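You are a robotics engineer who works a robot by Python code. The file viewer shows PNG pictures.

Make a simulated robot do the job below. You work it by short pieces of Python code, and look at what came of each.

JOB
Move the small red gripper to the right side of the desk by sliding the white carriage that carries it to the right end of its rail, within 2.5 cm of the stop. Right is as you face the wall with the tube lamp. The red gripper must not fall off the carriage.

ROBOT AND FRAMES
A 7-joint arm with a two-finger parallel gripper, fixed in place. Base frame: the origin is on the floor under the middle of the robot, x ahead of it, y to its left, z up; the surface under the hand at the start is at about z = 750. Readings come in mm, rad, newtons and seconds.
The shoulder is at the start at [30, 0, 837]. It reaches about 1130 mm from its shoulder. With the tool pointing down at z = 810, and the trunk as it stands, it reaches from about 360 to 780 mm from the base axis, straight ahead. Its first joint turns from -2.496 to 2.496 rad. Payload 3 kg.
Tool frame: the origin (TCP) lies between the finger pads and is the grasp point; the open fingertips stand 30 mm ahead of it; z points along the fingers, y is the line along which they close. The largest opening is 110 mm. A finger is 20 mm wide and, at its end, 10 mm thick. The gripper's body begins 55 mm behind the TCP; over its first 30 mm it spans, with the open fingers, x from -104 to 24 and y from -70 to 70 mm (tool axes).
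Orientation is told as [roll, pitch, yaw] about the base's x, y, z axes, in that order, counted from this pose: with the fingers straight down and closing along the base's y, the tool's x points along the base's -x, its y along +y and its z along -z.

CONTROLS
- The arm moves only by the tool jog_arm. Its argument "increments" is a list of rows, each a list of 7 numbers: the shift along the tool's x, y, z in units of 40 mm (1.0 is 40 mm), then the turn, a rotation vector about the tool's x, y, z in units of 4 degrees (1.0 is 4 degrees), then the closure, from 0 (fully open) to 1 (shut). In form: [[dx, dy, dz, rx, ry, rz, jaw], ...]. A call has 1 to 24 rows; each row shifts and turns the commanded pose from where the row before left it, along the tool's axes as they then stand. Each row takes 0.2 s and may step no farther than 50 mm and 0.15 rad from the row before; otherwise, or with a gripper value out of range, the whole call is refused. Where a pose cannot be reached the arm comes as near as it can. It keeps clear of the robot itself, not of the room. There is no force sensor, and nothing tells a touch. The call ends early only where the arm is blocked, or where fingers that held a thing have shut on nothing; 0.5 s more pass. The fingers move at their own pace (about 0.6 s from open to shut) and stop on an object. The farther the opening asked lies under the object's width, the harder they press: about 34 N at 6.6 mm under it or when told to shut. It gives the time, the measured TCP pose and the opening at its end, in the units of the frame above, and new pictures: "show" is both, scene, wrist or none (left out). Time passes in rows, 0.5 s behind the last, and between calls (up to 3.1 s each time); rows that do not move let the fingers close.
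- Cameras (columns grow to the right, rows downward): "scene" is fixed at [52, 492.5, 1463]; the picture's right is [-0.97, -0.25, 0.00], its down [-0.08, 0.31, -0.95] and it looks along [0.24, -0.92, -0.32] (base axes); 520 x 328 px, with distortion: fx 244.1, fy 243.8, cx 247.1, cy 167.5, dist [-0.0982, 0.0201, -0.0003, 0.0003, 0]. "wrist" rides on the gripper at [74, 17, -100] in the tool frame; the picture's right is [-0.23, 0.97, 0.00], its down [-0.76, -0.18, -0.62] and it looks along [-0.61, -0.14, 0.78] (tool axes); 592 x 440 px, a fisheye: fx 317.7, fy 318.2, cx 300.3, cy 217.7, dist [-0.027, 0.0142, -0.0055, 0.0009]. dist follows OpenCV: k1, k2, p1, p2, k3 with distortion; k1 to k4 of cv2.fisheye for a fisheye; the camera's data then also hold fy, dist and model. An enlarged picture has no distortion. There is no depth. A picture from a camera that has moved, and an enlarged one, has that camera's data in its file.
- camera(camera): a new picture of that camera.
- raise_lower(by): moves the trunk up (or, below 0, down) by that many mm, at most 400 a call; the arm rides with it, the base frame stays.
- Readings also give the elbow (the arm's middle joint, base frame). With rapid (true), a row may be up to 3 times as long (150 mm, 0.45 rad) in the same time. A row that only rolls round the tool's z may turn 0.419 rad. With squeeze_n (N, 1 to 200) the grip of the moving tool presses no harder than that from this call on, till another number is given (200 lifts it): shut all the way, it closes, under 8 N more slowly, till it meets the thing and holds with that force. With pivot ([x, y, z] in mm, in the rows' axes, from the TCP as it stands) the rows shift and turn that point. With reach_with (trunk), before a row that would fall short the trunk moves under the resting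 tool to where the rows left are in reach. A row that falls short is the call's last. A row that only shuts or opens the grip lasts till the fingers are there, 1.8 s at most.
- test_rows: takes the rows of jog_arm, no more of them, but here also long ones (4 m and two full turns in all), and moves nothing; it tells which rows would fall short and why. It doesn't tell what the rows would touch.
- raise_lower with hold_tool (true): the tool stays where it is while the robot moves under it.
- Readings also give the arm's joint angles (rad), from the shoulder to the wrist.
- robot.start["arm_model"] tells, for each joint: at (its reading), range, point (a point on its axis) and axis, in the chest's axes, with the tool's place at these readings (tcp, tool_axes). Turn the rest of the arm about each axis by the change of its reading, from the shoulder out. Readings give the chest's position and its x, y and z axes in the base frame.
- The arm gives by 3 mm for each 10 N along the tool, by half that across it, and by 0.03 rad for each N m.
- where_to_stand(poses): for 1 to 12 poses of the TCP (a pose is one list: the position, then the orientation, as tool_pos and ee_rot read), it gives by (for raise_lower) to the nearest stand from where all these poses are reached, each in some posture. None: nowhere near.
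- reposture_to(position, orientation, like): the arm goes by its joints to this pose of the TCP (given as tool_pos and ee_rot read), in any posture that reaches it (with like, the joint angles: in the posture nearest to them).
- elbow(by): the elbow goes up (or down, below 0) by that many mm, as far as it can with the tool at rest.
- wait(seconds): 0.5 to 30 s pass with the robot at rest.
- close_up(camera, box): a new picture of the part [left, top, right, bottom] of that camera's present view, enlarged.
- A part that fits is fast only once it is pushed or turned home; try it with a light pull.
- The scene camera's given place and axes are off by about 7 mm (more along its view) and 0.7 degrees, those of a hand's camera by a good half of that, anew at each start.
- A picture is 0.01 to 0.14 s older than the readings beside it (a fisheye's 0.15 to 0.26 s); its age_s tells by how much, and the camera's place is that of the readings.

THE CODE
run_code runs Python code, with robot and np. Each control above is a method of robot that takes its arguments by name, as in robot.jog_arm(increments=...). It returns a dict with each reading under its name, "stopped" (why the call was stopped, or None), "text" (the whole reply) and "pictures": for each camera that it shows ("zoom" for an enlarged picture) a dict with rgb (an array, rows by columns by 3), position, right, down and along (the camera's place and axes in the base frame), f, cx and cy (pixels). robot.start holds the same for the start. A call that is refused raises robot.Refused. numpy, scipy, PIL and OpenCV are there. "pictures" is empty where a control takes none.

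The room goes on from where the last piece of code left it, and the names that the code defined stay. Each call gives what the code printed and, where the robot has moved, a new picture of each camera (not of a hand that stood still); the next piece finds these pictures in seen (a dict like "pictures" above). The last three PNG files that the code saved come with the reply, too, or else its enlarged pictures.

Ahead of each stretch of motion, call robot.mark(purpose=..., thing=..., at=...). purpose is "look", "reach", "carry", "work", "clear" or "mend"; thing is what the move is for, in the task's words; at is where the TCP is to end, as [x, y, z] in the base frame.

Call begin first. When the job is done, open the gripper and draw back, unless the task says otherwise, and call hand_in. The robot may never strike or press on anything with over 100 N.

Request:
begin()

```text
The code runs in /workdir/runs/start0.
clock: 0.0
tool_pos: [560.9, -29.9, 973.0]
ee_rot: [-0.001, 0.0, -0.001]
finger_gap: 110.0
joint angles: [-0.009, 0.155, 0.058, 0.36, -0.11, 0.412, -0.007]
elbow: [348.3, -27.1, 1329.4]
trunk travel left (down, up): [-215.0, 275.0]
chest position: [0.8, 0.5, 920.7]
chest axes: [[1.0, -0.0002, -0.0006], [0.0002, 1.0, 0.0], [0.0006, 0.0, 1.0]]
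at 0 s; pictures: scene, wrist
```

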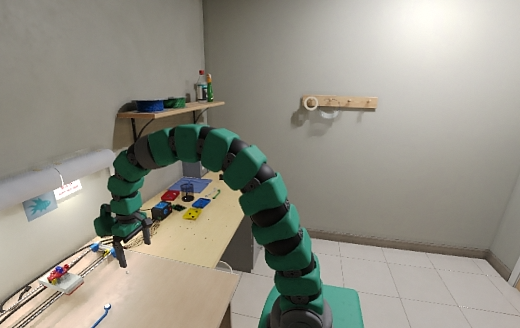

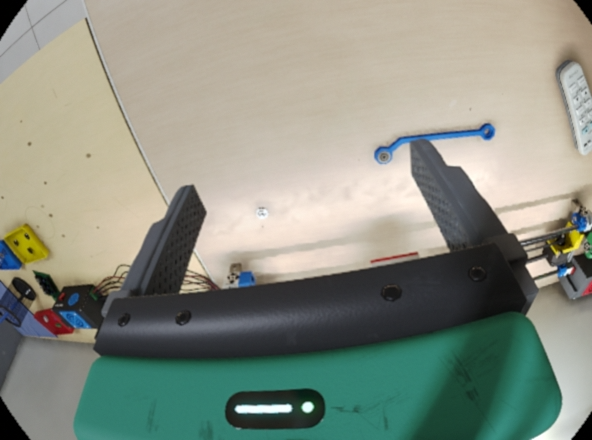

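```python
print({k:v for k,v in robot.start.items() if k!='pictures'})
for k,p in robot.start['pictures'].items():
    print(k,{a:b for a,b in p.items() if a!='rgb'})
z1=robot.close_up(camera='scene',box=[0,215,170,328])
z2=robot.close_up(camera='scene',box=[25,245,115,305])
print({a:b for a,b in z2['pictures']['zoom'].items() if a!='rgb'}, z2['pictures']['zoom']['rgb'].shape)
```

```text
{'stopped': None, 'text': 'clock: 0.0\ntool_pos: [560.9, -29.9, 973.0]\nee_rot: [-0.001, 0.0, -0.001]\nfinger_gap: 110.0\njoint angles: [-0.009, 0.155, 0.058, 0.36, -0.11, 0.412, -0.007]\nelbow: [348.3, -27.1, 1329.4]\ntrunk travel left (down, up): [-215.0, 275.0]\nchest position: [0.8, 0.5, 920.7]\nchest axes: [[1.0, -0.0002, -0.0006], [0.0002, 1.0, 0.0], [0.0006, 0.0, 1.0]]', 'clock': 0.0, 'tool_pos': [560.9, -29.9, 973.0], 'ee_rot': [-0.001, 0.0, -0.001], 'finger_gap': 110.0, 'joint angles': [-0.009, 0.155, 0.058, 0.36, -0.11, 0.412, -0.007], 'elbow': [348.3, -27.1, 1329.4], 'trunk travel left (down, up)': [-215.0, 275.0], 'chest position': [0.8, 0.5, 920.7], 'chest axes': [[1.0, -0.0002, -0.0006], [0.0002, 1.0, 0.0], [0.0006, 0.0, 1.0]], 'arm_model': {'at': [-0.00873, 0.15551, 0.05829, 0.35971, -0.11013, 0.41172, -0.00716], 'range': [[-2.46091, 2.46091], [-0.41888, 0.64577], [-0.62832, 0.62832], [-0.29671, 0.64577], [-2.86234, 2.86234], [-0.68068, 0.68068], [-3.00197, 3.00197]], 'point': [[29.5, 0.0, -83.5], [62.6, 0.3, 141.1], [127.3, -3.3, 269.6], [350.7, -27.8, 410.2], [418.6, -28.3, 386.5], [559.9, -29.4, 250.9], [560.0, -29.4, 190.9]], 'axis': [[0.0006, 0.0, -1.0], [-0.0264, 2.9999, 0.0], [1.7866, 0.0157, -0.8988], [0.1743, 3.9745, 0.416], [0.9443, -0.007, -0.3289], [0.0225, 2.9999, 0.0009], [0.0004, 0.0003, -1.0]], 'slides': [False, False, False, False, False, False, False],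 'tcp': [560.0, -29.3, 55.9], 'tool_axes': [[-1.0, 0.0003, -0.0004], [0.0003, 1.0, 0.0003], [0.0004, 0.0003, -1.0]]}}
scene {'position': array([  52. ,  492.5, 1463. ]), 'right': array([-0.9674, -0.2534,  0.    ]), 'down': array([-0.0805,  0.3073, -0.9482]), 'along': array([ 0.2403, -0.9172, -0.3177]), 'f': 244.1, 'cx': 247.1, 'cy': 167.5, 'fy': 243.8, 'dist': array([-0.0982,  0.0201, -0.0003,  0.0003,  0.    ]), 'model': 'radial', 'age_s': 0.072}
wrist {'position': array([ 487.8,  -13. , 1073.2]), 'right': array([2.274e-01, 9.738e-01, 8.000e-04]), 'down': array([ 0.7623, -0.1785,  0.6221]), 'along': array([ 0.606 , -0.1409, -0.7829]), 'f': 317.7, 'cx': 300.3, 'cy': 217.7, 'fy': 318.2, 'dist': array([-0.027 ,  0.0142, -0.0055,  0.0009]), 'model': 'fisheye', 'age_s': 0.196}
{'position': array([  52. ,  492.5, 1463. ]), 'right': array([-0.9674, -0.2534,  0.    ]), 'down': array([-0.0805,  0.3073, -0.9482]), 'along': array([ 0.2403, -0.9172, -0.3177]), 'f': 1105.3, 'cx': 1130.0, 'cy': -365.8, 'age_s': 0.072} (327, 520, 3)
at 0 s; pictures: 002_zoom.png, 003_zoom.png
```

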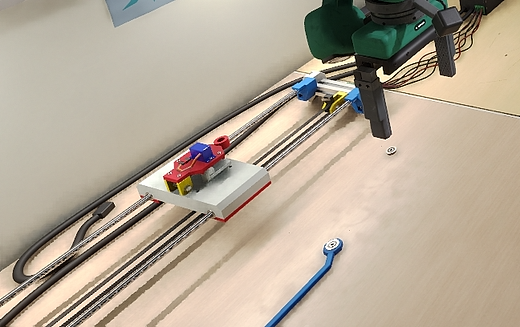

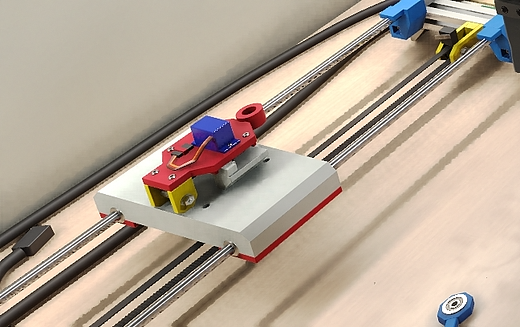

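```python
import cv2
from PIL import Image
def show(p,name,scale=1,rot=False):
    im=Image.fromarray(p['rgb'].astype(np.uint8))
    if scale!=1: im=im.resize((int(im.width*scale),int(im.height*scale)),Image.LANCZOS)
    if rot: im=im.rotate(180)
    im.save(name)
S1=robot.close_up(camera='scene',box=[35,252,105,302])['pictures']['zoom']
S2=robot.close_up(camera='scene',box=[70,225,140,275])['pictures']['zoom']
W1=robot.close_up(camera='wrist',box=[200,190,460,330])['pictures']['zoom']
show(S1,'s1.png',2);show(S2,'s2.png',2);show(W1,'w1.png',2)
for p in (S1,S2,W1): print({a:b for a,b in p.items() if a!='rgb'},p['rgb'].shape)
```

```text
{'position': array([  52. ,  492.5, 1463. ]), 'right': array([-0.9674, -0.2534,  0.    ]), 'down': array([-0.0805,  0.3073, -0.9482]), 'along': array([ 0.2403, -0.9172, -0.3177]), 'f': 1327.8, 'cx': 1302.0, 'cy': -482.3, 'age_s': 0.072} (327, 520, 3)
{'position': array([  52. ,  492.5, 1463. ]), 'right': array([-0.9674, -0.2534,  0.    ]), 'down': array([-0.0805,  0.3073, -0.9482]), 'along': array([ 0.2403, -0.9172, -0.3177]), 'f': 1411.1, 'cx': 1127.0, 'cy': -341.4, 'age_s': 0.072} (327, 520, 3)
{'position': array([ 487.8,  -13. , 1073.2]), 'right': array([2.274e-01, 9.738e-01, 8.000e-04]), 'down': array([ 0.7623, -0.1785,  0.6221]), 'along': array([ 0.606 , -0.1409, -0.7829]), 'f': 638.6, 'cx': 219.2, 'cy': 195.7, 'age_s': 0.196} (592, 592, 3)
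at 0 s; pictures: s1.png, s2.png, w1.png
```

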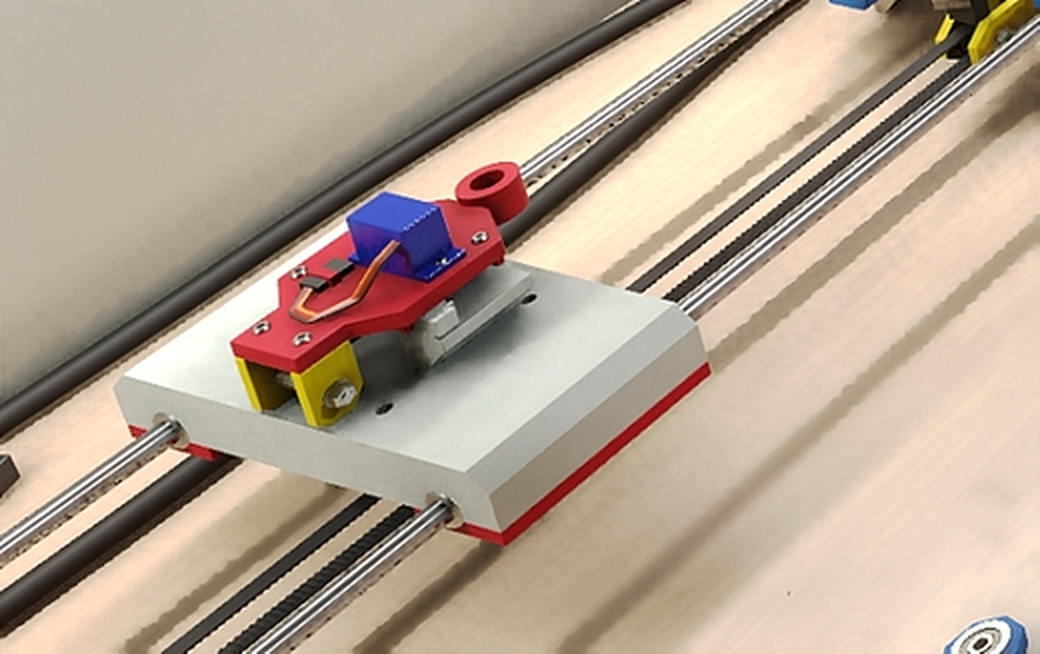

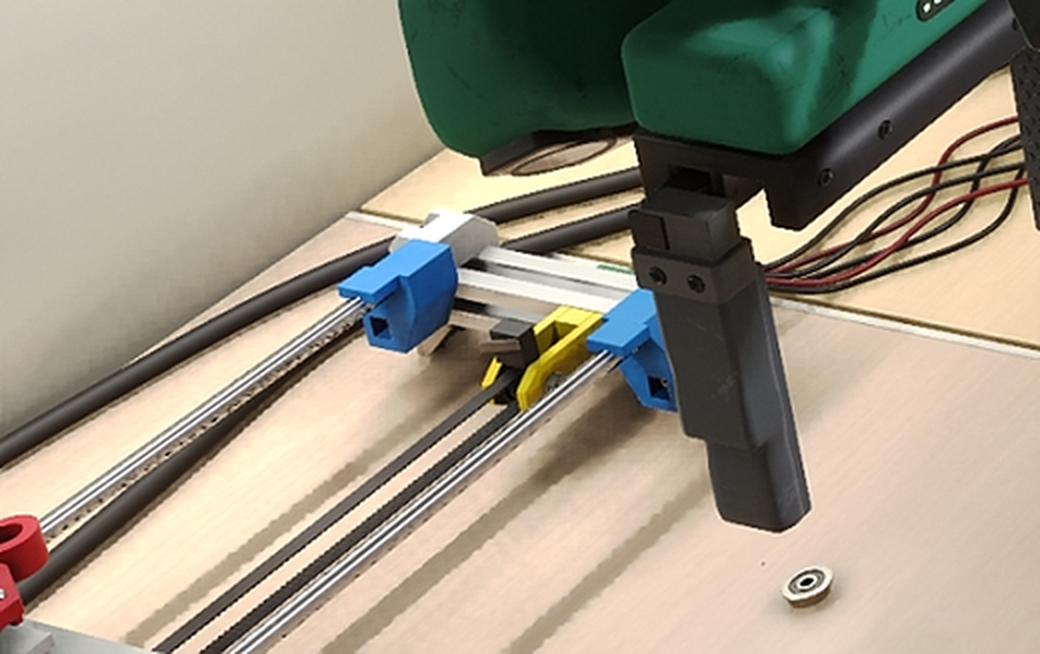

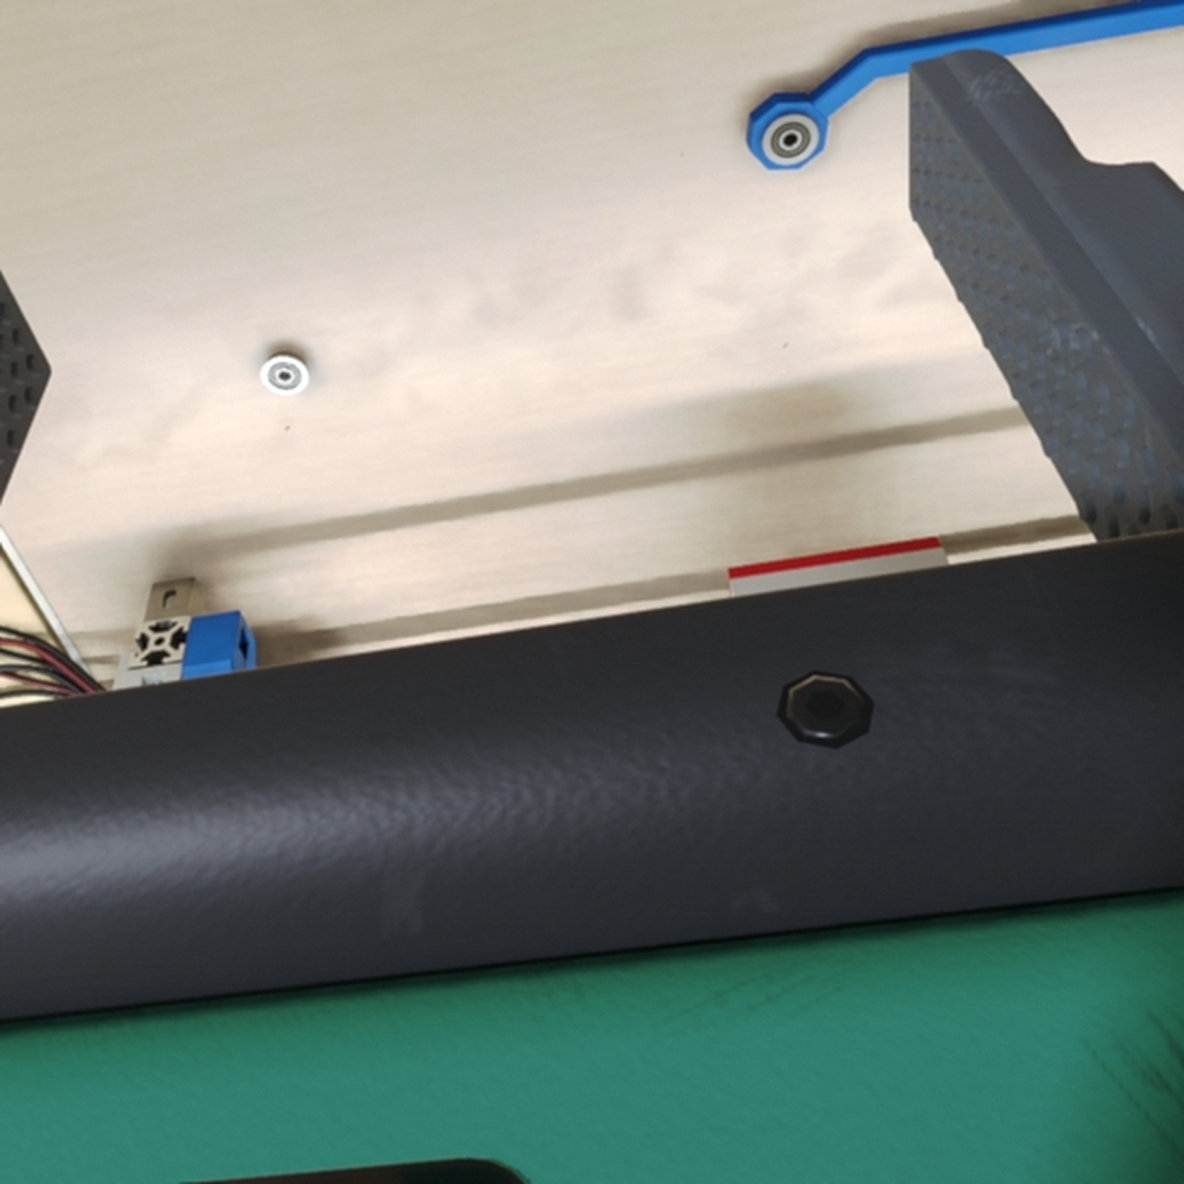

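```python
def ray(p,u,v,s=1):
    u=(u+.5)/s-.5; v=(v+.5)/s-.5
    fy=p.get('fy',p['f'])
    if 'dist' in p:
        K=np.array([[p['f'],0,p['cx']],[0,fy,p['cy']],[0,0,1.]])
        pt=np.array([[[u,v]]],float)
        if p['model']=='fisheye': x,y=cv2.fisheye.undistortPoints(pt,K,np.array(p['dist']))[0,0]
        else: x,y=cv2.undistortPoints(pt,K,np.array(p['dist']))[0,0]
    else: x,y=(u-p['cx'])/p['f'],(v-p['cy'])/fy
    d=p['right']*x+p['down']*y+p['along']
    return np.array(p['position'],float),d/np.linalg.norm(d)
def tri(*rs):
    A=sum(np.eye(3)-np.outer(d,d) for o,d in rs); b=sum((np.eye(3)-np.outer(d,d))@o for o,d in rs)
    X=np.linalg.solve(A,b)
    return X.round(1),[round(float(np.linalg.norm(np.cross(X-o,d))),1) for o,d in rs]
def onz(r,z): o,d=r; return (o+d*(z-o[2])/d[2]).round(1)
pairs={'bearing':(ray(S2,807,581,2),ray(W1,284,375,2)),
'wrench':(ray(S1,982,643,2),ray(W1,790,139,2)),
'red L bot':(ray(S1,504,545,2),ray(W1,938,537,2)),
'red R bot':(ray(S1,711,374,2),ray(W1,729,569,2)),
'red L top':(ray(S1,501,533,2),ray(W1,941,547,2)),
'red R top':(ray(S1,709,361,2),ray(W1,730,580,2)),
'speck1':(ray(S1,789,593,2),ray(W1,786,345,2)),
'speck2':(ray(S2,763,564,2),ray(W1,287,428,2))}
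for k,(a,b) in pairs.items(): print(k,tri(a,b),onz(a,750),onz(b,750))
W2=robot.close_up(camera='wrist',box=[470,180,592,320])['pictures']['zoom']
S3=robot.close_up(camera='scene',box=[0,130,200,328])['pictures']['zoom']
show(W2,'w2.png',1.5);show(S3,'s3.png',2)
```

```text
bearing (array([ 701.6, -109.8,  775.1]), [0.3, 0.3]) [ 724.9 -131.7  750. ] [ 720.  -117.8  750. ]
wrench (array([663.4,  42. , 766.2]), [0.2, 0.2]) [677.9  31.5 750. ] [672.5  44.8 750. ]
red L bot (array([793.8,  72.5, 797.7]), [2.4, 2.4]) [850.9  41.2 750. ] [842.6  86.6 750. ]
red R bot (array([790.1,   8.9, 800.2]), [2.1, 2.1]) [849.3 -28.9 750. ] [842.   12.8 750. ]
red L top (array([794. ,  72.2, 801.7]), [2.5, 2.5]) [856.1  38.  750. ] [848.   87.7 750. ]
red R top (array([790.1,   8.4, 804.8]), [2.1, 2.1]) [855.  -33.1 750. ] [847.9  12.6 750. ]
speck1 (array([739.2,  38.2, 758.6]), [1.2, 1.2]) [749.3  32.4 750. ] [744.5  39.3 750. ]
speck2 (array([ 725.4, -116.6,  770.4]), [0.0, 0.0]) [ 745.2 -134.5  750. ] [ 741.4 -123.5  750. ]
at 0 s; pictures: w2.png, s3.png
```

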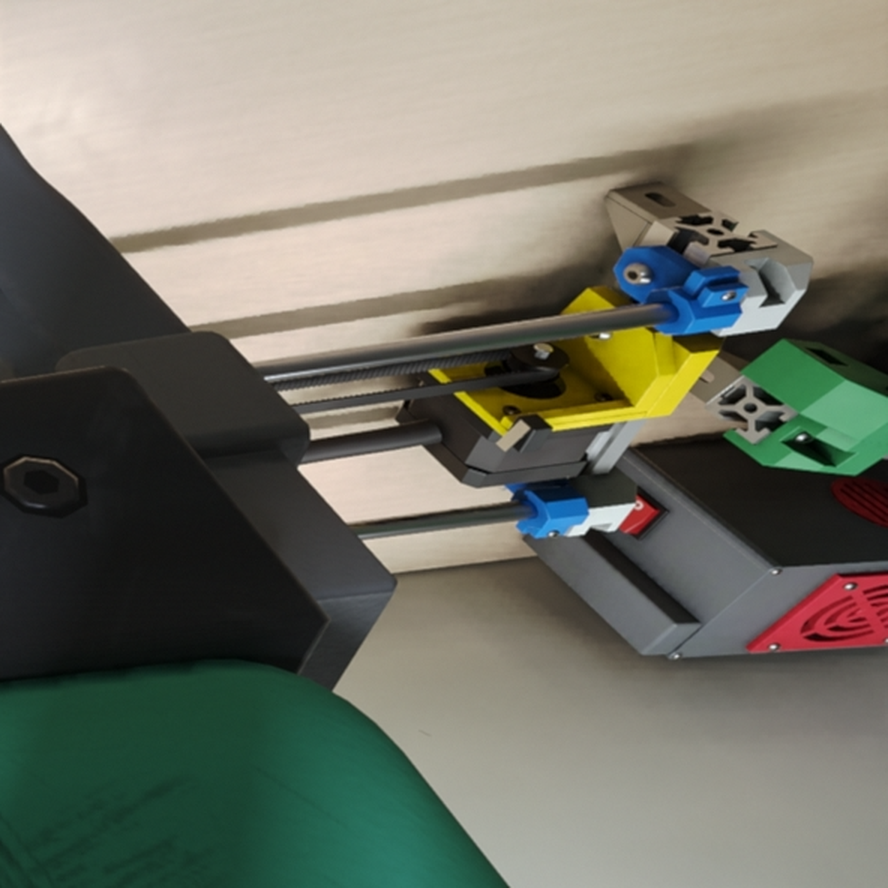

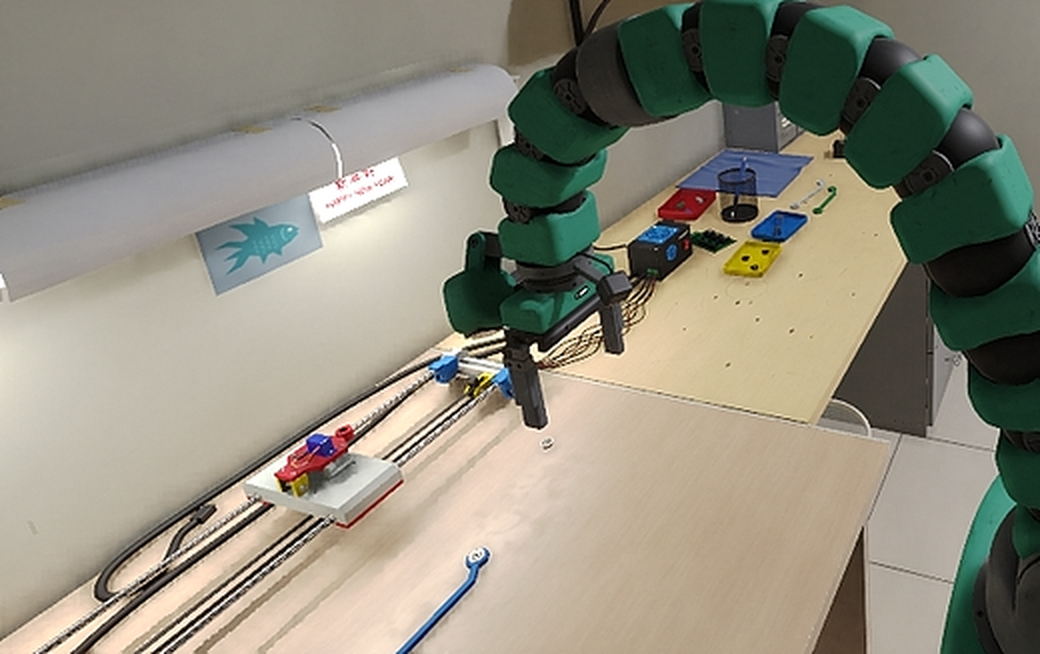

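```python
S4=robot.close_up(camera='scene',box=[105,215,165,275])['pictures']['zoom']
W3=robot.close_up(camera='wrist',box=[140,160,250,270])['pictures']['zoom']
W4=robot.close_up(camera='wrist',box=[385,115,495,225])['pictures']['zoom']
show(S4,'s4.png',2);show(W3,'w3.png',1.5);show(W4,'w4.png',1.5)
from scipy.spatial.transform import Rotation as Rot
R0=np.diag([-1.,1,-1])
def Rof(rpy): return Rot.from_euler('xyz',rpy).as_matrix()@R0
def proj(p,X,s=1):
    d=np.array(X,float)-p['position']; c=np.array([d@p['right'],d@p['down'],d@p['along']])
    return (np.array([p['f']*c[0]/c[2]+p['cx'],p['f']*c[1]/c[2]+p['cy']])+.5)*s-.5
T0=np.array(robot.start['tool_pos']);Rs=Rof(robot.start['ee_rot'])
for x in(-10,10):
  for y in(-65,-55,55,65):
    X=T0+Rs@[x,y,30]
    print(x,y,proj(S4,X,2).round(),proj(W3 if y<0 else W4,X,1.5).round())
```

```text
-10 -65 [647. 316.] [420. 425.]
-10 -55 [628. 334.] [545. 400.]
-10 55 [383. 564.] [200. 475.]
-10 65 [358. 589.] [333. 449.]
10 -65 [698. 326.] [289. 200.]
10 -55 [680. 344.] [423. 172.]
10 55 [441. 577.] [201. 234.]
10 65 [416. 602.] [346. 203.]
at 0 s; pictures: s4.png, w3.png, w4.png
```

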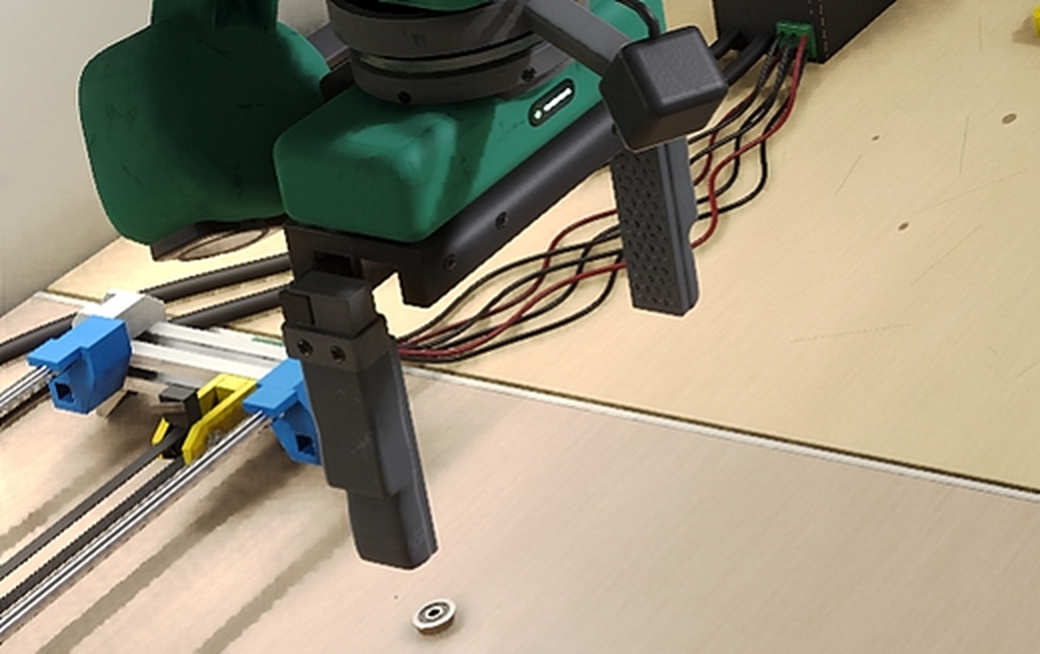

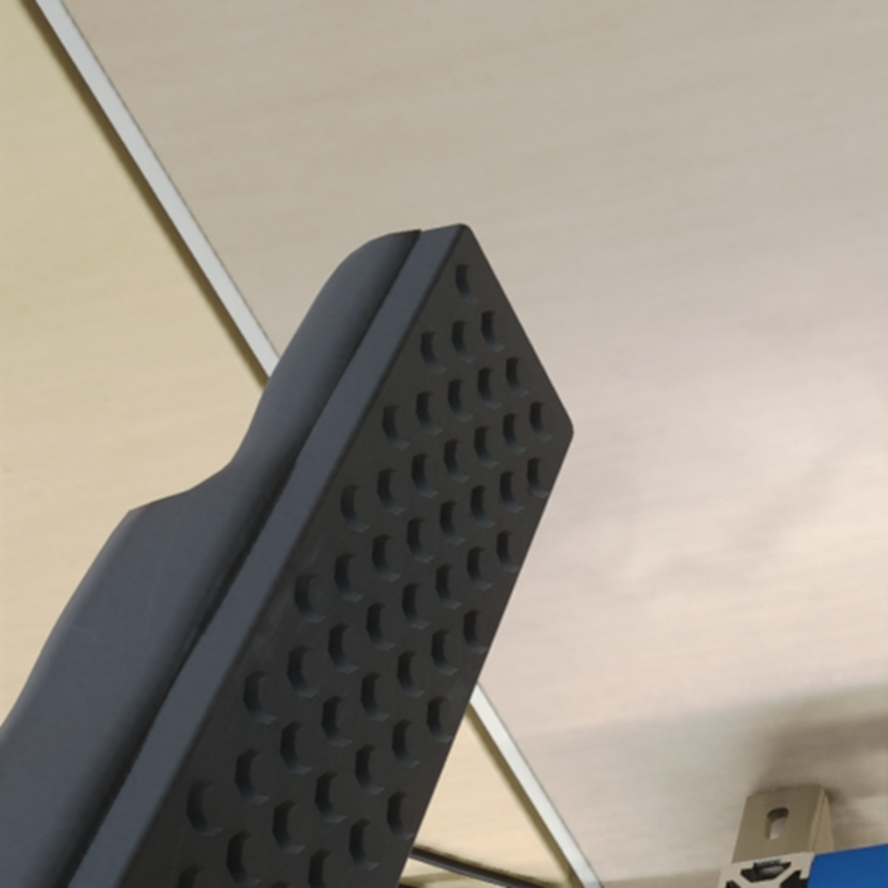

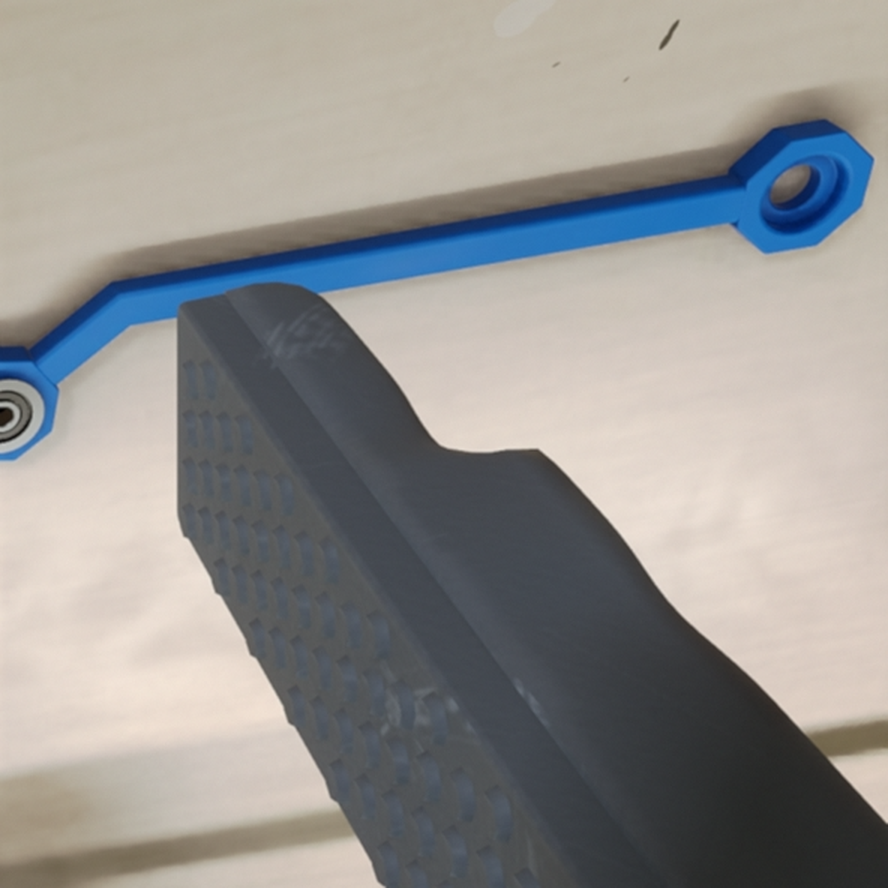

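```python
S5=robot.close_up(camera='scene',box=[150,195,260,290])['pictures']['zoom']
W5=robot.close_up(camera='wrist',box=[0,120,150,290])['pictures']['zoom']
W6=robot.close_up(camera='wrist',box=[40,0,150,110])['pictures']['zoom']
show(S5,'s5.png',2.5);show(W5,'w5.png',1.5);show(W6,'w6.png',1.5)
```

```text
at 0 s; pictures: s5.png, w5.png, w6.png
```

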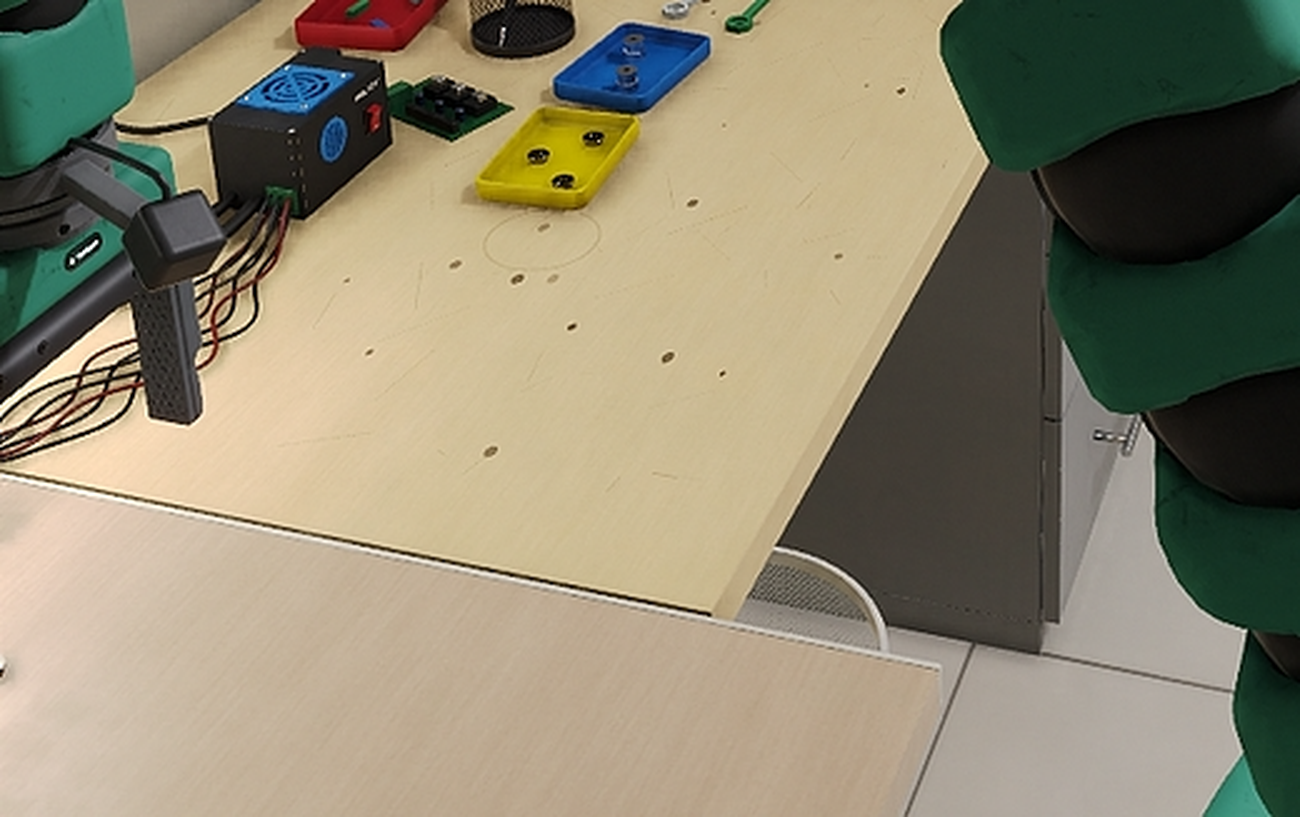

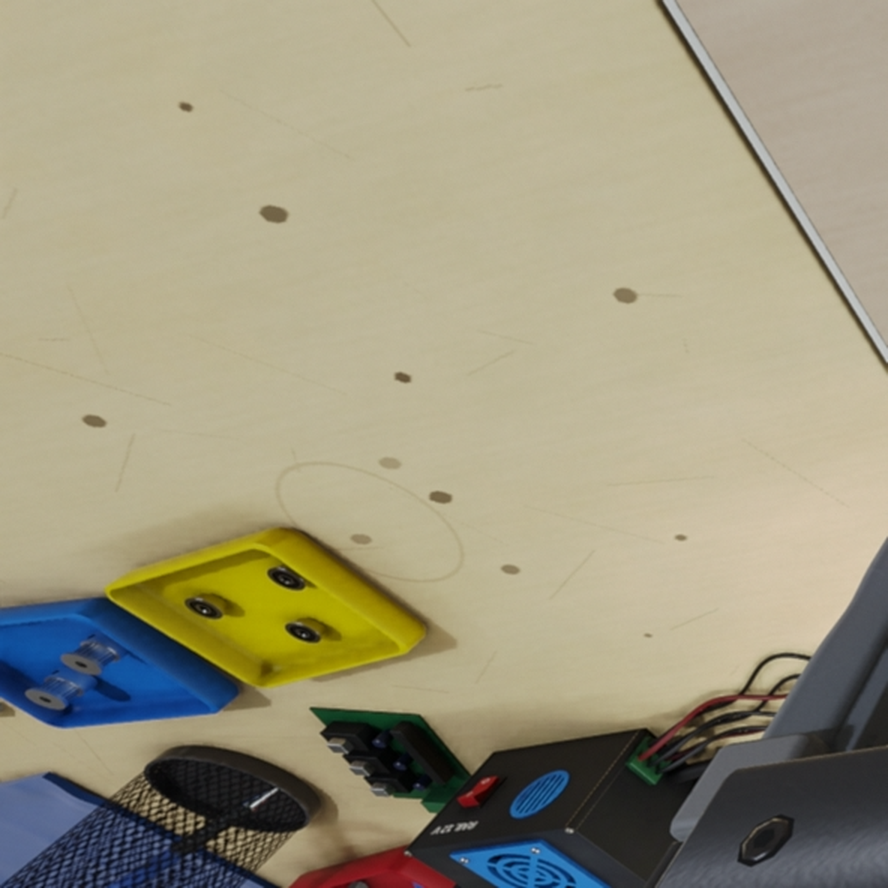

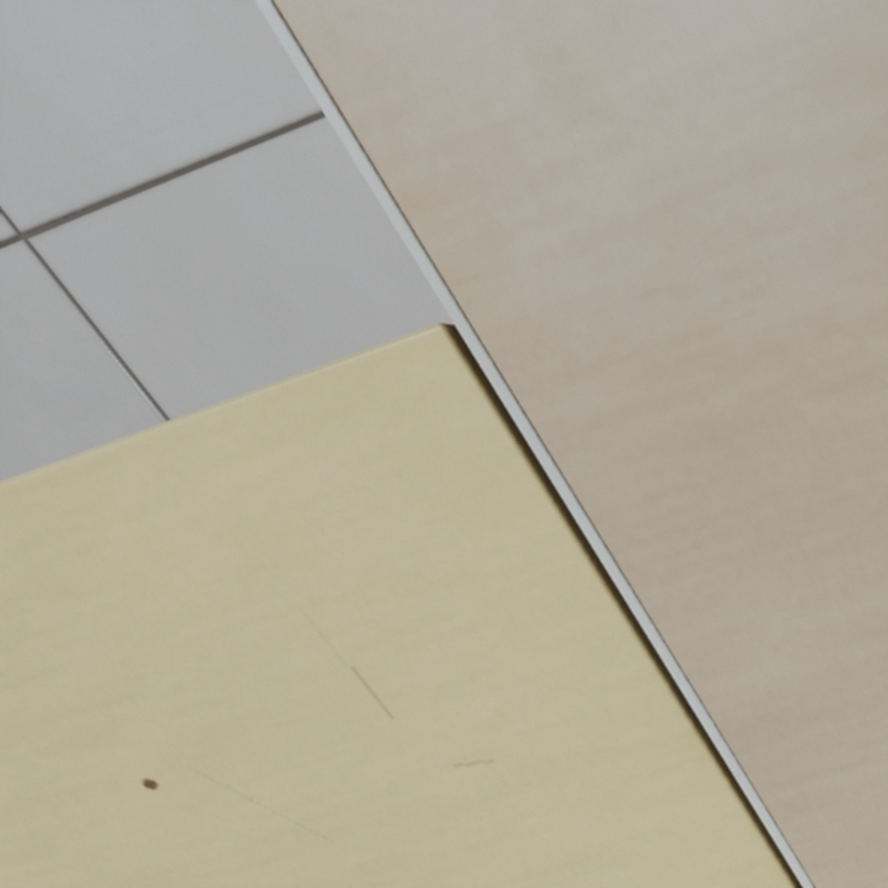

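```python
from scipy.optimize import least_squares
poses={0:(T0,Rs)}
def so(p,u,v,s): return ('s',None,ray(p,u,v,s))
def wo(p,u,v,s,k=0): return ('w',k,ray(p,u,v,s))
obs={'bearing':[so(S2,807,581,2),wo(W1,284,375,2)],
'wrench':[so(S1,982,643,2),wo(W1,790,139,2)],
'redLb':[so(S1,504,545,2),wo(W1,938,537,2)],
'redRb':[so(S1,711,374,2),wo(W1,729,569,2)],
'redLt':[so(S1,501,533,2),wo(W1,941,547,2)],
'redRt':[so(S1,709,361,2),wo(W1,730,580,2)],
'd1':[so(S1,789,593,2),wo(W1,786,345,2)],
'd2':[so(S2,763,564,2),wo(W1,287,428,2)],
'e1':[so(S5,722,373,2.5),wo(W5,185,106,1.5)],
'e2':[so(S5,668,357,2.5),wo(W5,273,213,1.5)],
'e3':[so(S5,490,451,2.5),wo(W5,625,295,1.5)],
'e4':[so(S5,572,327,2.5),wo(W5,402,377,1.5)],
'e5':[so(S5,692,203,2.5),wo(W5,94,421,1.5)],
'e6':[so(S5,517,279,2.5),wo(W5,440,497,1.5)],
'e7':[so(S5,455,264,2.5),wo(W5,510,569,1.5)],
'e8':[so(S5,369,352,2.5),wo(W5,681,537,1.5)],
'e9':[so(S5,347,280,2.5),wo(W5,648,635,1.5)],
'ea':[so(S5,711,612,2.5),wo(W6,441,324,1.5)],
}
fobs=[(wo(W3,465,222,1.5),0,[10,-55,30]),(wo(W3,575,432,1.5),0,[-10,-55,30]),(wo(W4,179,304,1.5),0,[10,55,30]),(wo(W4,178,528,1.5),0,[-10,55,30]),
(so(S4,633,306,2),0,[-10,-55,30]),(so(S4,683,317,2),0,[10,-55,30]),(so(S4,439,550,2),0,[10,55,30])]
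def cray(ob,c):
    t,k,(o,d)=ob
    if t=='s': return o+c[0:3],Rot.from_rotvec(c[3:6]).apply(d)
    T,R=poses[k]
    o=o+R@c[6:9]; d=Rot.from_rotvec(R@c[9:12]).apply(d)
    j=14+6*k; Q=Rot.from_rotvec(c[j+3:j+6])
    return T+Q.apply(o-T)+c[j:j+3],Q.apply(d)
def ang(r,X): o,d=r; v=X-o; return np.cross(d,v/np.linalg.norm(v))
extra=lambda P:[(P['redLb'][2]-P['redRb'][2])/.3,(P['redLt'][2]-P['redRt'][2])/.3]
def solve(verbose=True):
    names=list(obs); nc=14+6*len(poses)
    c0=np.zeros(nc); c0[12:14]=750
    x0=np.r_[c0,np.concatenate([tri(*[o[2] for o in obs[n]])[0] for n in names])]
    def res(x):
        c=x[:nc]; P=dict(zip(names,x[nc:].reshape(-1,3))); r=[c[0:3]/6,c[3:6]/.009,c[6:9]/3.5,c[9:12]/.006,[(c[12]-750)/5,(c[13]-750)/15]]
        for k in poses: r+=[c[14+6*k:17+6*k]/.5,c[17+6*k:20+6*k]/.0015]
        for n in names:
            for ob in obs[n]: r.append(ang(cray(ob,c),P[n])/(.0005 if ob[0]=='s' else .001))
            if len(n)==2 and n[0]=='d': r.append([(P[n][2]-c[12])/.3])
            if len(n)==2 and n[0]=='e': r.append([(P[n][2]-c[13])/.3])
        for ob,k,q in fobs:
            T,R=poses[k]; j=14+6*k
            X=T+c[j:j+3]+Rot.from_rotvec(c[j+3:j+6]).apply(R@q)
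            r.append(ang(cray(ob,c),X)/(.0008 if ob[0]=='s' else .003))
        r.append(extra(P))
        return np.concatenate(r)
    s=least_squares(res,x0,x_scale='jac'); c=s.x[:nc]; P=dict(zip(names,s.x[nc:].reshape(-1,3)))
    sd=np.sqrt(np.diag(np.linalg.inv(s.jac.T@s.jac)))
    if verbose:
        print('cost',s.cost,c[:14].round(4))
        for i,n in enumerate(names): print(n,P[n].round(1),sd[nc+3*i:nc+3*i+3].round(1),[round(1000*float(np.linalg.norm(ang(cray(ob,c),P[n]))),1) for ob in obs[n]])
    return c,P
np.set_printoptions(suppress=True,linewidth=150)
C,P=solve()
```

```text
cost 9.020924476776504 [  1.8554  -5.6809  -7.8856   0.0035   0.004    0.0064   5.6826   0.6735  -3.6854   0.0017   0.0047  -0.0043 748.8392 748.9011]
bearing [ 712.6 -116.5  753.4] [2.1 1.4 2.5] [0.0, 0.0]
wrench [662.3  44.9 757.7] [1.5 1.  1.9] [0.2, 0.3]
redLb [793.1  76.3 790.6] [2.1 1.2 2. ] [0.2, 0.4]
redRb [792.6  11.2 790.6] [2.  1.2 2. ] [0.3, 0.4]
redLt [793.1  75.9 794.9] [2.1 1.2 2. ] [0.2, 0.4]
redRt [792.9  10.7 794.9] [2.  1.1 2. ] [0.2, 0.4]
d1 [740.   41.  748.9] [1.9 1.1 2. ] [0.3, 0.3]
d2 [ 737.4 -123.5  748.8] [1.9 1.4 2.1] [0.4, 0.4]
e1 [ 471.1 -425.7  748.9] [1.7 2.9 2.4] [0.3, 0.3]
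e2 [ 508.3 -431.9  748.9] [1.8 3.  2.4] [0.2, 0.3]
e3 [ 566.4 -326.2  748.9] [1.7 2.4 2.4] [0.3, 0.3]
e4 [ 577.3 -445.2  748.9] [2.  3.2 2.4] [0.1, 0.2]
e5 [ 565.3 -597.   748.9] [2.4 4.3 2.4] [0.2, 0.3]
e6 [ 634.6 -483.4  748.9] [2.4 3.6 2.4] [0.2, 0.4]
e7 [ 680.7 -487.9  748.9] [2.7 3.7 2.4] [0.1, 0.1]
e8 [ 681.4 -389.9  748.9] [2.5 3.  2.4] [0.1, 0.1]
e9 [ 737.2 -453.6  748.9] [3.  3.7 2.4] [0.1, 0.3]
ea [ 401.  -243.9  748.8] [1.3 1.8 2.4] [0.4, 0.7]
at 0 s; pictures: none, as the robot has not moved
```

```python
def on(ob,ax,val):
    o,d=cray(ob,C); return (o+d*(val-o[ax])/d[ax]).round(1)
for n,(u,v) in {'top front L':(465,472),'chamfer L':(492,493),'top back L':(125,376),'back chamfer':(114,387),'back bot':(131,435),'rod front':(445,510),'rod back':(171,431),'bot mid':(330,484)}.items():
    print(n,on(so(S1,u,v,2),1,76.1))
for n,(u,v) in {'top front R':(673,304),'chamfer R':(698,323),'edge':(520,263)}.items():
    print(n,on(so(S1,u,v,2),1,11))
zt=on(so(S1,465,472,2),1,76.1)[2]; zr=on(so(S1,445,510,2),1,76.1)[2]
for n,(u,v) in {'foot1':(318,427),'foot2':(262,411),'hole1':(384,408),'hole2':(528,299),'white foot':(425,372)}.items():
    print(n,on(so(S1,u,v,2),2,zt))
print('rod f',on(so(S1,252,650,2),2,zr),on(so(S1,690,305,2),2,zr),on(so(S1,1030,33,2),2,zr),on(so(S2,606,360,2),2,zr))
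print('rod b',on(so(S1,2,548,2),2,zr),on(so(S1,530,170,2),2,zr),on(so(S2,358,305,2),2,zr))
for z in (zr+4,zr+7,zr+10):
    print('stop',z,on(so(S2,587,338,2),2,z),on(so(S2,621,347,2),2,z),on(so(S2,338,285,2),2,z),on(so(S2,372,294,2),2,z))
for z in (785,790,795):
    print('belt',z,on(so(S1,370,497,2),2,z),on(so(S1,408,508,2),2,z),on(so(S2,497,382,2),2,z))
print('wall',on(so(S2,347,213,2),2,749),on(so(S3,5,625,2),2,749),on(wo(W2,450,570,1.5),2,749))
for x in(900,920,940,960): print('lamp',x,on(so(S3,300,115,2),0,x),on(so(S3,320,185,2),0,x))
print('redgripper',[on(so(S1,u,v,2),0,855) for u,v in((265,355),(490,178),(395,210))])
print('left end',on(wo(W2,668,313,1.5),2,zr),on(wo(W2,265,372,1.5),2,zr),on(wo(W2,528,510,1.5),2,zr))
```

```text
top front L [799.7  76.1 816.2]
chamfer L [791.4  76.1 810.7]
top back L [932.6  76.1 815.8]
back chamfer [939.5  76.1 809.8]
back bot [940.1  76.1 791. ]
rod front [813.3  76.1 798. ]
rod back [921.   76.1 797.8]
bot mid [858.8  76.1 794.9]
top front R [800.3  11.  815.7]
chamfer R [792.   11.  810.4]
edge [861.5  11.  816.3]
foot1 [856.9  75.3 816.2]
foot2 [878.8  75.2 816.2]
hole1 [845.3  65.  816.2]
hole2 [844.9  21.6 816.2]
white foot [847.1  51.6 816.2]
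rod f [819.  124.7 798. ] [815.4  -3.2 798. ] [ 813.4 -136.4  798. ] [ 812.3 -145.9  798. ]
rod b [922.6 119.1 798. ] [921.9 -35.6 798. ] [ 920.1 -146.6  798. ]
stop 802.0 [ 823.  -149.6  802. ] [ 808.  -148.9  802. ] [ 931.3 -149.6  802. ] [ 915.3 -148.8  802. ]
stop 805.0 [ 819.5 -146.7  805. ] [ 804.5 -146.   805. ] [ 927.2 -146.7  805. ] [ 911.3 -145.9  805. ]
stop 808.0 [ 816.  -143.8  808. ] [ 801. -143.  808.] [ 923.2 -143.8  808. ] [ 907.4 -143.   808. ]
belt 785 [854.5  70.3 785. ] [839.7  70.3 785. ] [ 854.8 -139.   785. ]
belt 790 [848.5  73.4 790. ] [833.8  73.4 790. ] [ 848.8 -134.4  790. ]
belt 795 [842.6  76.5 795. ] [827.9  76.5 795. ] [ 842.9 -129.7  795. ]
wall [1038.2 -237.8  749. ] [1059.4  225.1  749. ] [1043.   420.6  749. ]
lamp 900 [ 900.   -60.2 1206.5] [ 900.   -60.1 1122.9]
lamp 920 [ 920.   -73.1 1200.7] [ 920.  -73. 1115.]
lamp 940 [ 940.   -86.1 1194.8] [ 940.   -85.9 1107.1]
lamp 960 [ 960.   -99.  1188.9] [ 960.   -98.8 1099.3]
redgripper [array([855. ,  82.2, 850.3]), array([855. ,  15.7, 855.1]), array([855. ,  41.6, 865.9])]
left end [814.  372.1 798. ] [813.9 244.9 798. ] [921.7 371.1 798. ]
at 0 s; pictures: none, as the robot has not moved
```

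```python
def mkrows(T,R,way):
    rows=[]
    for T2,R2,j in way:
        d=R.T@(np.array(T2)-T)/40; r=np.degrees(Rot.from_matrix(R.T@R2).as_rotvec())/4
        rows.append([*map(float,d),*map(float,r),float(j)]); T,R=np.array(T2,float),R2
    return rows
for tilt in (15,20,25,30,35):
    Rp=Rof([0,-np.radians(tilt),0]); zt_=Rp[:,2]
    A=np.array([832,100,805])-30*zt_; B=A+[0,-170,0]; pre=A-50*zt_
    r=robot.test_rows(increments=mkrows(T0,Rs,[(pre,Rp,1),(A,Rp,1),((A+B)/2,Rp,1),(B,Rp,1),(B-100*zt_,Rp,1)]))
    print(tilt,zt_.round(2),A.round(),r['text'])
S6=robot.close_up(camera='scene',box=[86,236,122,262])['pictures']['zoom']; show(S6,'s6.png',2)
```

```text
15 [ 0.26  0.   -0.97] [824. 100. 834.] every row is in reach
20 [ 0.34  0.   -0.94] [822. 100. 833.] every row is in reach
25 [ 0.42  0.   -0.91] [819. 100. 832.] every row is in reach
30 [ 0.5   0.   -0.87] [817. 100. 831.] every row is in reach
35 [ 0.57  0.   -0.82] [815. 100. 830.] every row is in reach
at 0 s; pictures: scene, wrist, s6.png
```

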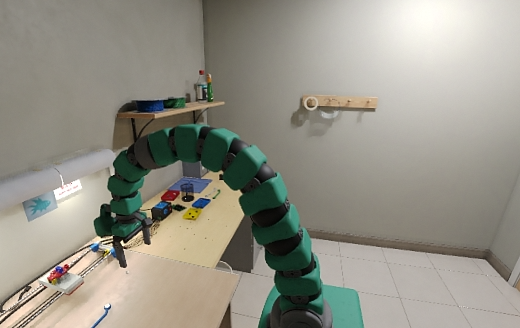

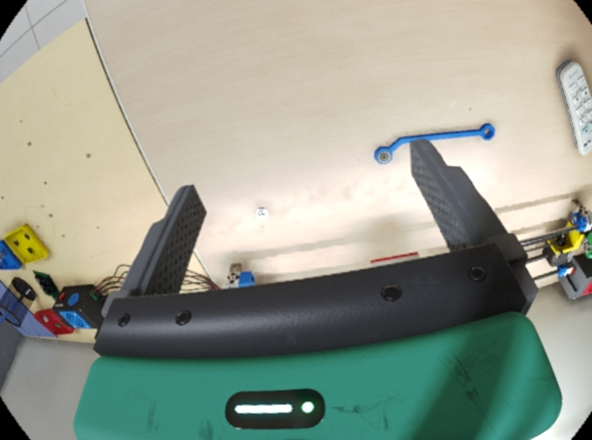

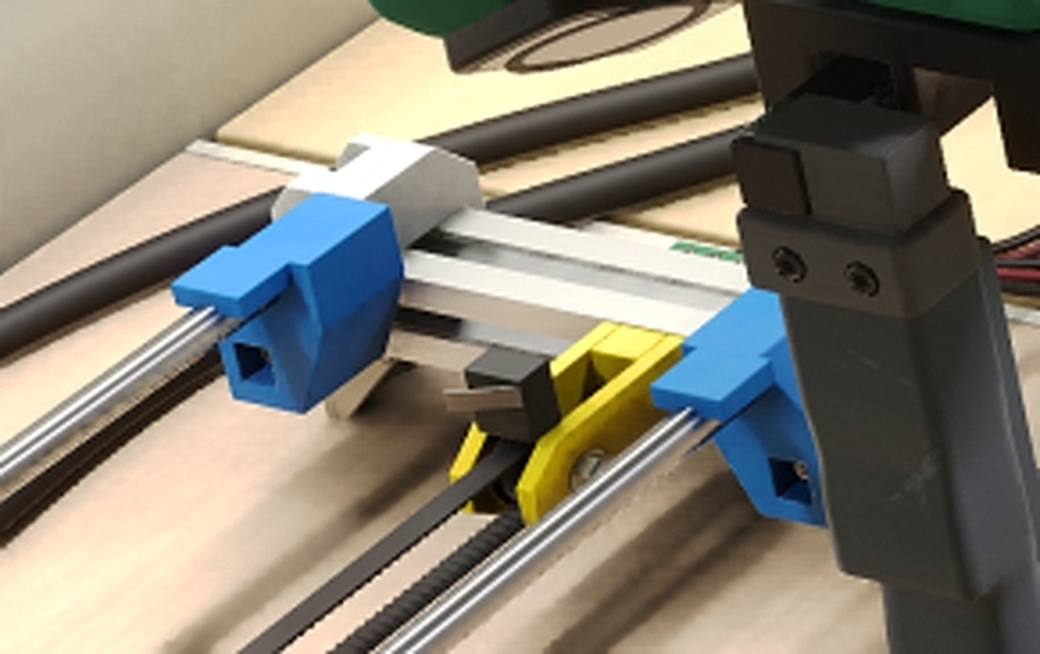

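```python
from scipy.spatial.transform import Slerp
Rp=Rof([0,-np.radians(25),0]); ax=Rp[:,2]
A=np.array([832,100,805])-30*ax; pre=A-50*ax
def ease(n): t=np.arange(1,n+1)/n; return t*t*(3-2*t)
def line(Ta,Ra,Tb,Rb,n,j0,j1):
    sl=Slerp([0,1],Rot.from_matrix([Ra,Rb]))
    return [(Ta+(Tb-Ta)*s,sl(s).as_matrix(),j0+(j1-j0)*min(1,(i+1)/(.7*n))) for i,s in enumerate(ease(n))]
robot.mark(purpose='reach',thing='white carriage',at=A.round(1).tolist())
r=robot.jog_arm(increments=mkrows(T0,Rs,line(T0,Rs,pre,Rp,11,0,1)),show='none')
print(pre,r['text'])
```

```text
[798.19053906 100.         877.50462296] clock: 3.4
tool_pos: [797.5, 99.5, 879.4]
ee_rot: [0.005, -0.436, -0.003]
finger_gap: 0.2
joint angles: [-0.105, 0.328, -0.037, 0.225, -0.044, 0.276, 0.199]
elbow: [481.5, 68.5, 1193.7]
joints allow a turn about the tool's z of: [2.793, -3.142]
trunk travel left (down, up): [-215.0, 275.0]
chest position: [0.9, 0.5, 920.8]
chest axes: [[1.0, -0.0002, -0.0007], [0.0002, 1.0, 0.0], [0.0007, 0.0, 1.0]]
at 3 s; pictures: scene, wrist
```

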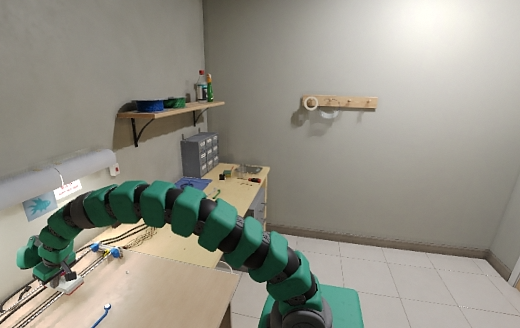

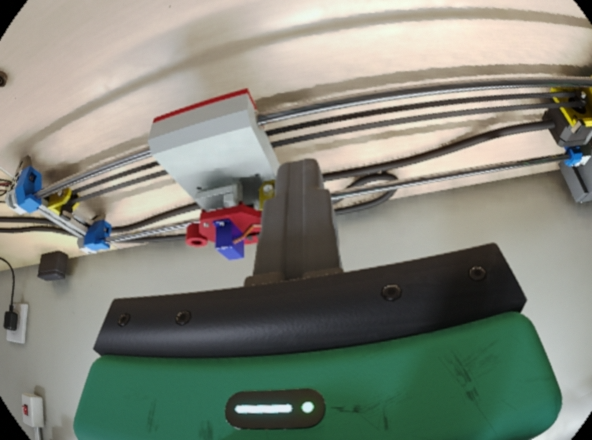

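```python
q=robot.close_up(camera='wrist',box=[140,70,340,270]); W7=q['pictures']['zoom']; print(q['text'])
W8=robot.close_up(camera='wrist',box=[5,145,125,265])['pictures']['zoom']
S7=robot.close_up(camera='scene',box=[25,235,135,310])['pictures']['zoom']
show(W7,'w7.png',2);show(W8,'w8.png',2);show(S7,'s7.png',2.5)
print({a:b for a,b in W7.items() if a!='rgb'})
```

```text
2.49 times; it has an f, cx and cy of its own
{'position': array([688.7, 117. , 940. ]), 'right': array([0.2074, 0.9733, 0.0976]), 'down': array([ 0.4257, -0.1795,  0.8869]), 'along': array([ 0.8808, -0.1424, -0.4515]), 'f': 792.5, 'cx': 483.8, 'cy': 445.8, 'age_s': 0.17}
at 3 s; pictures: w7.png, w8.png, s7.png
```

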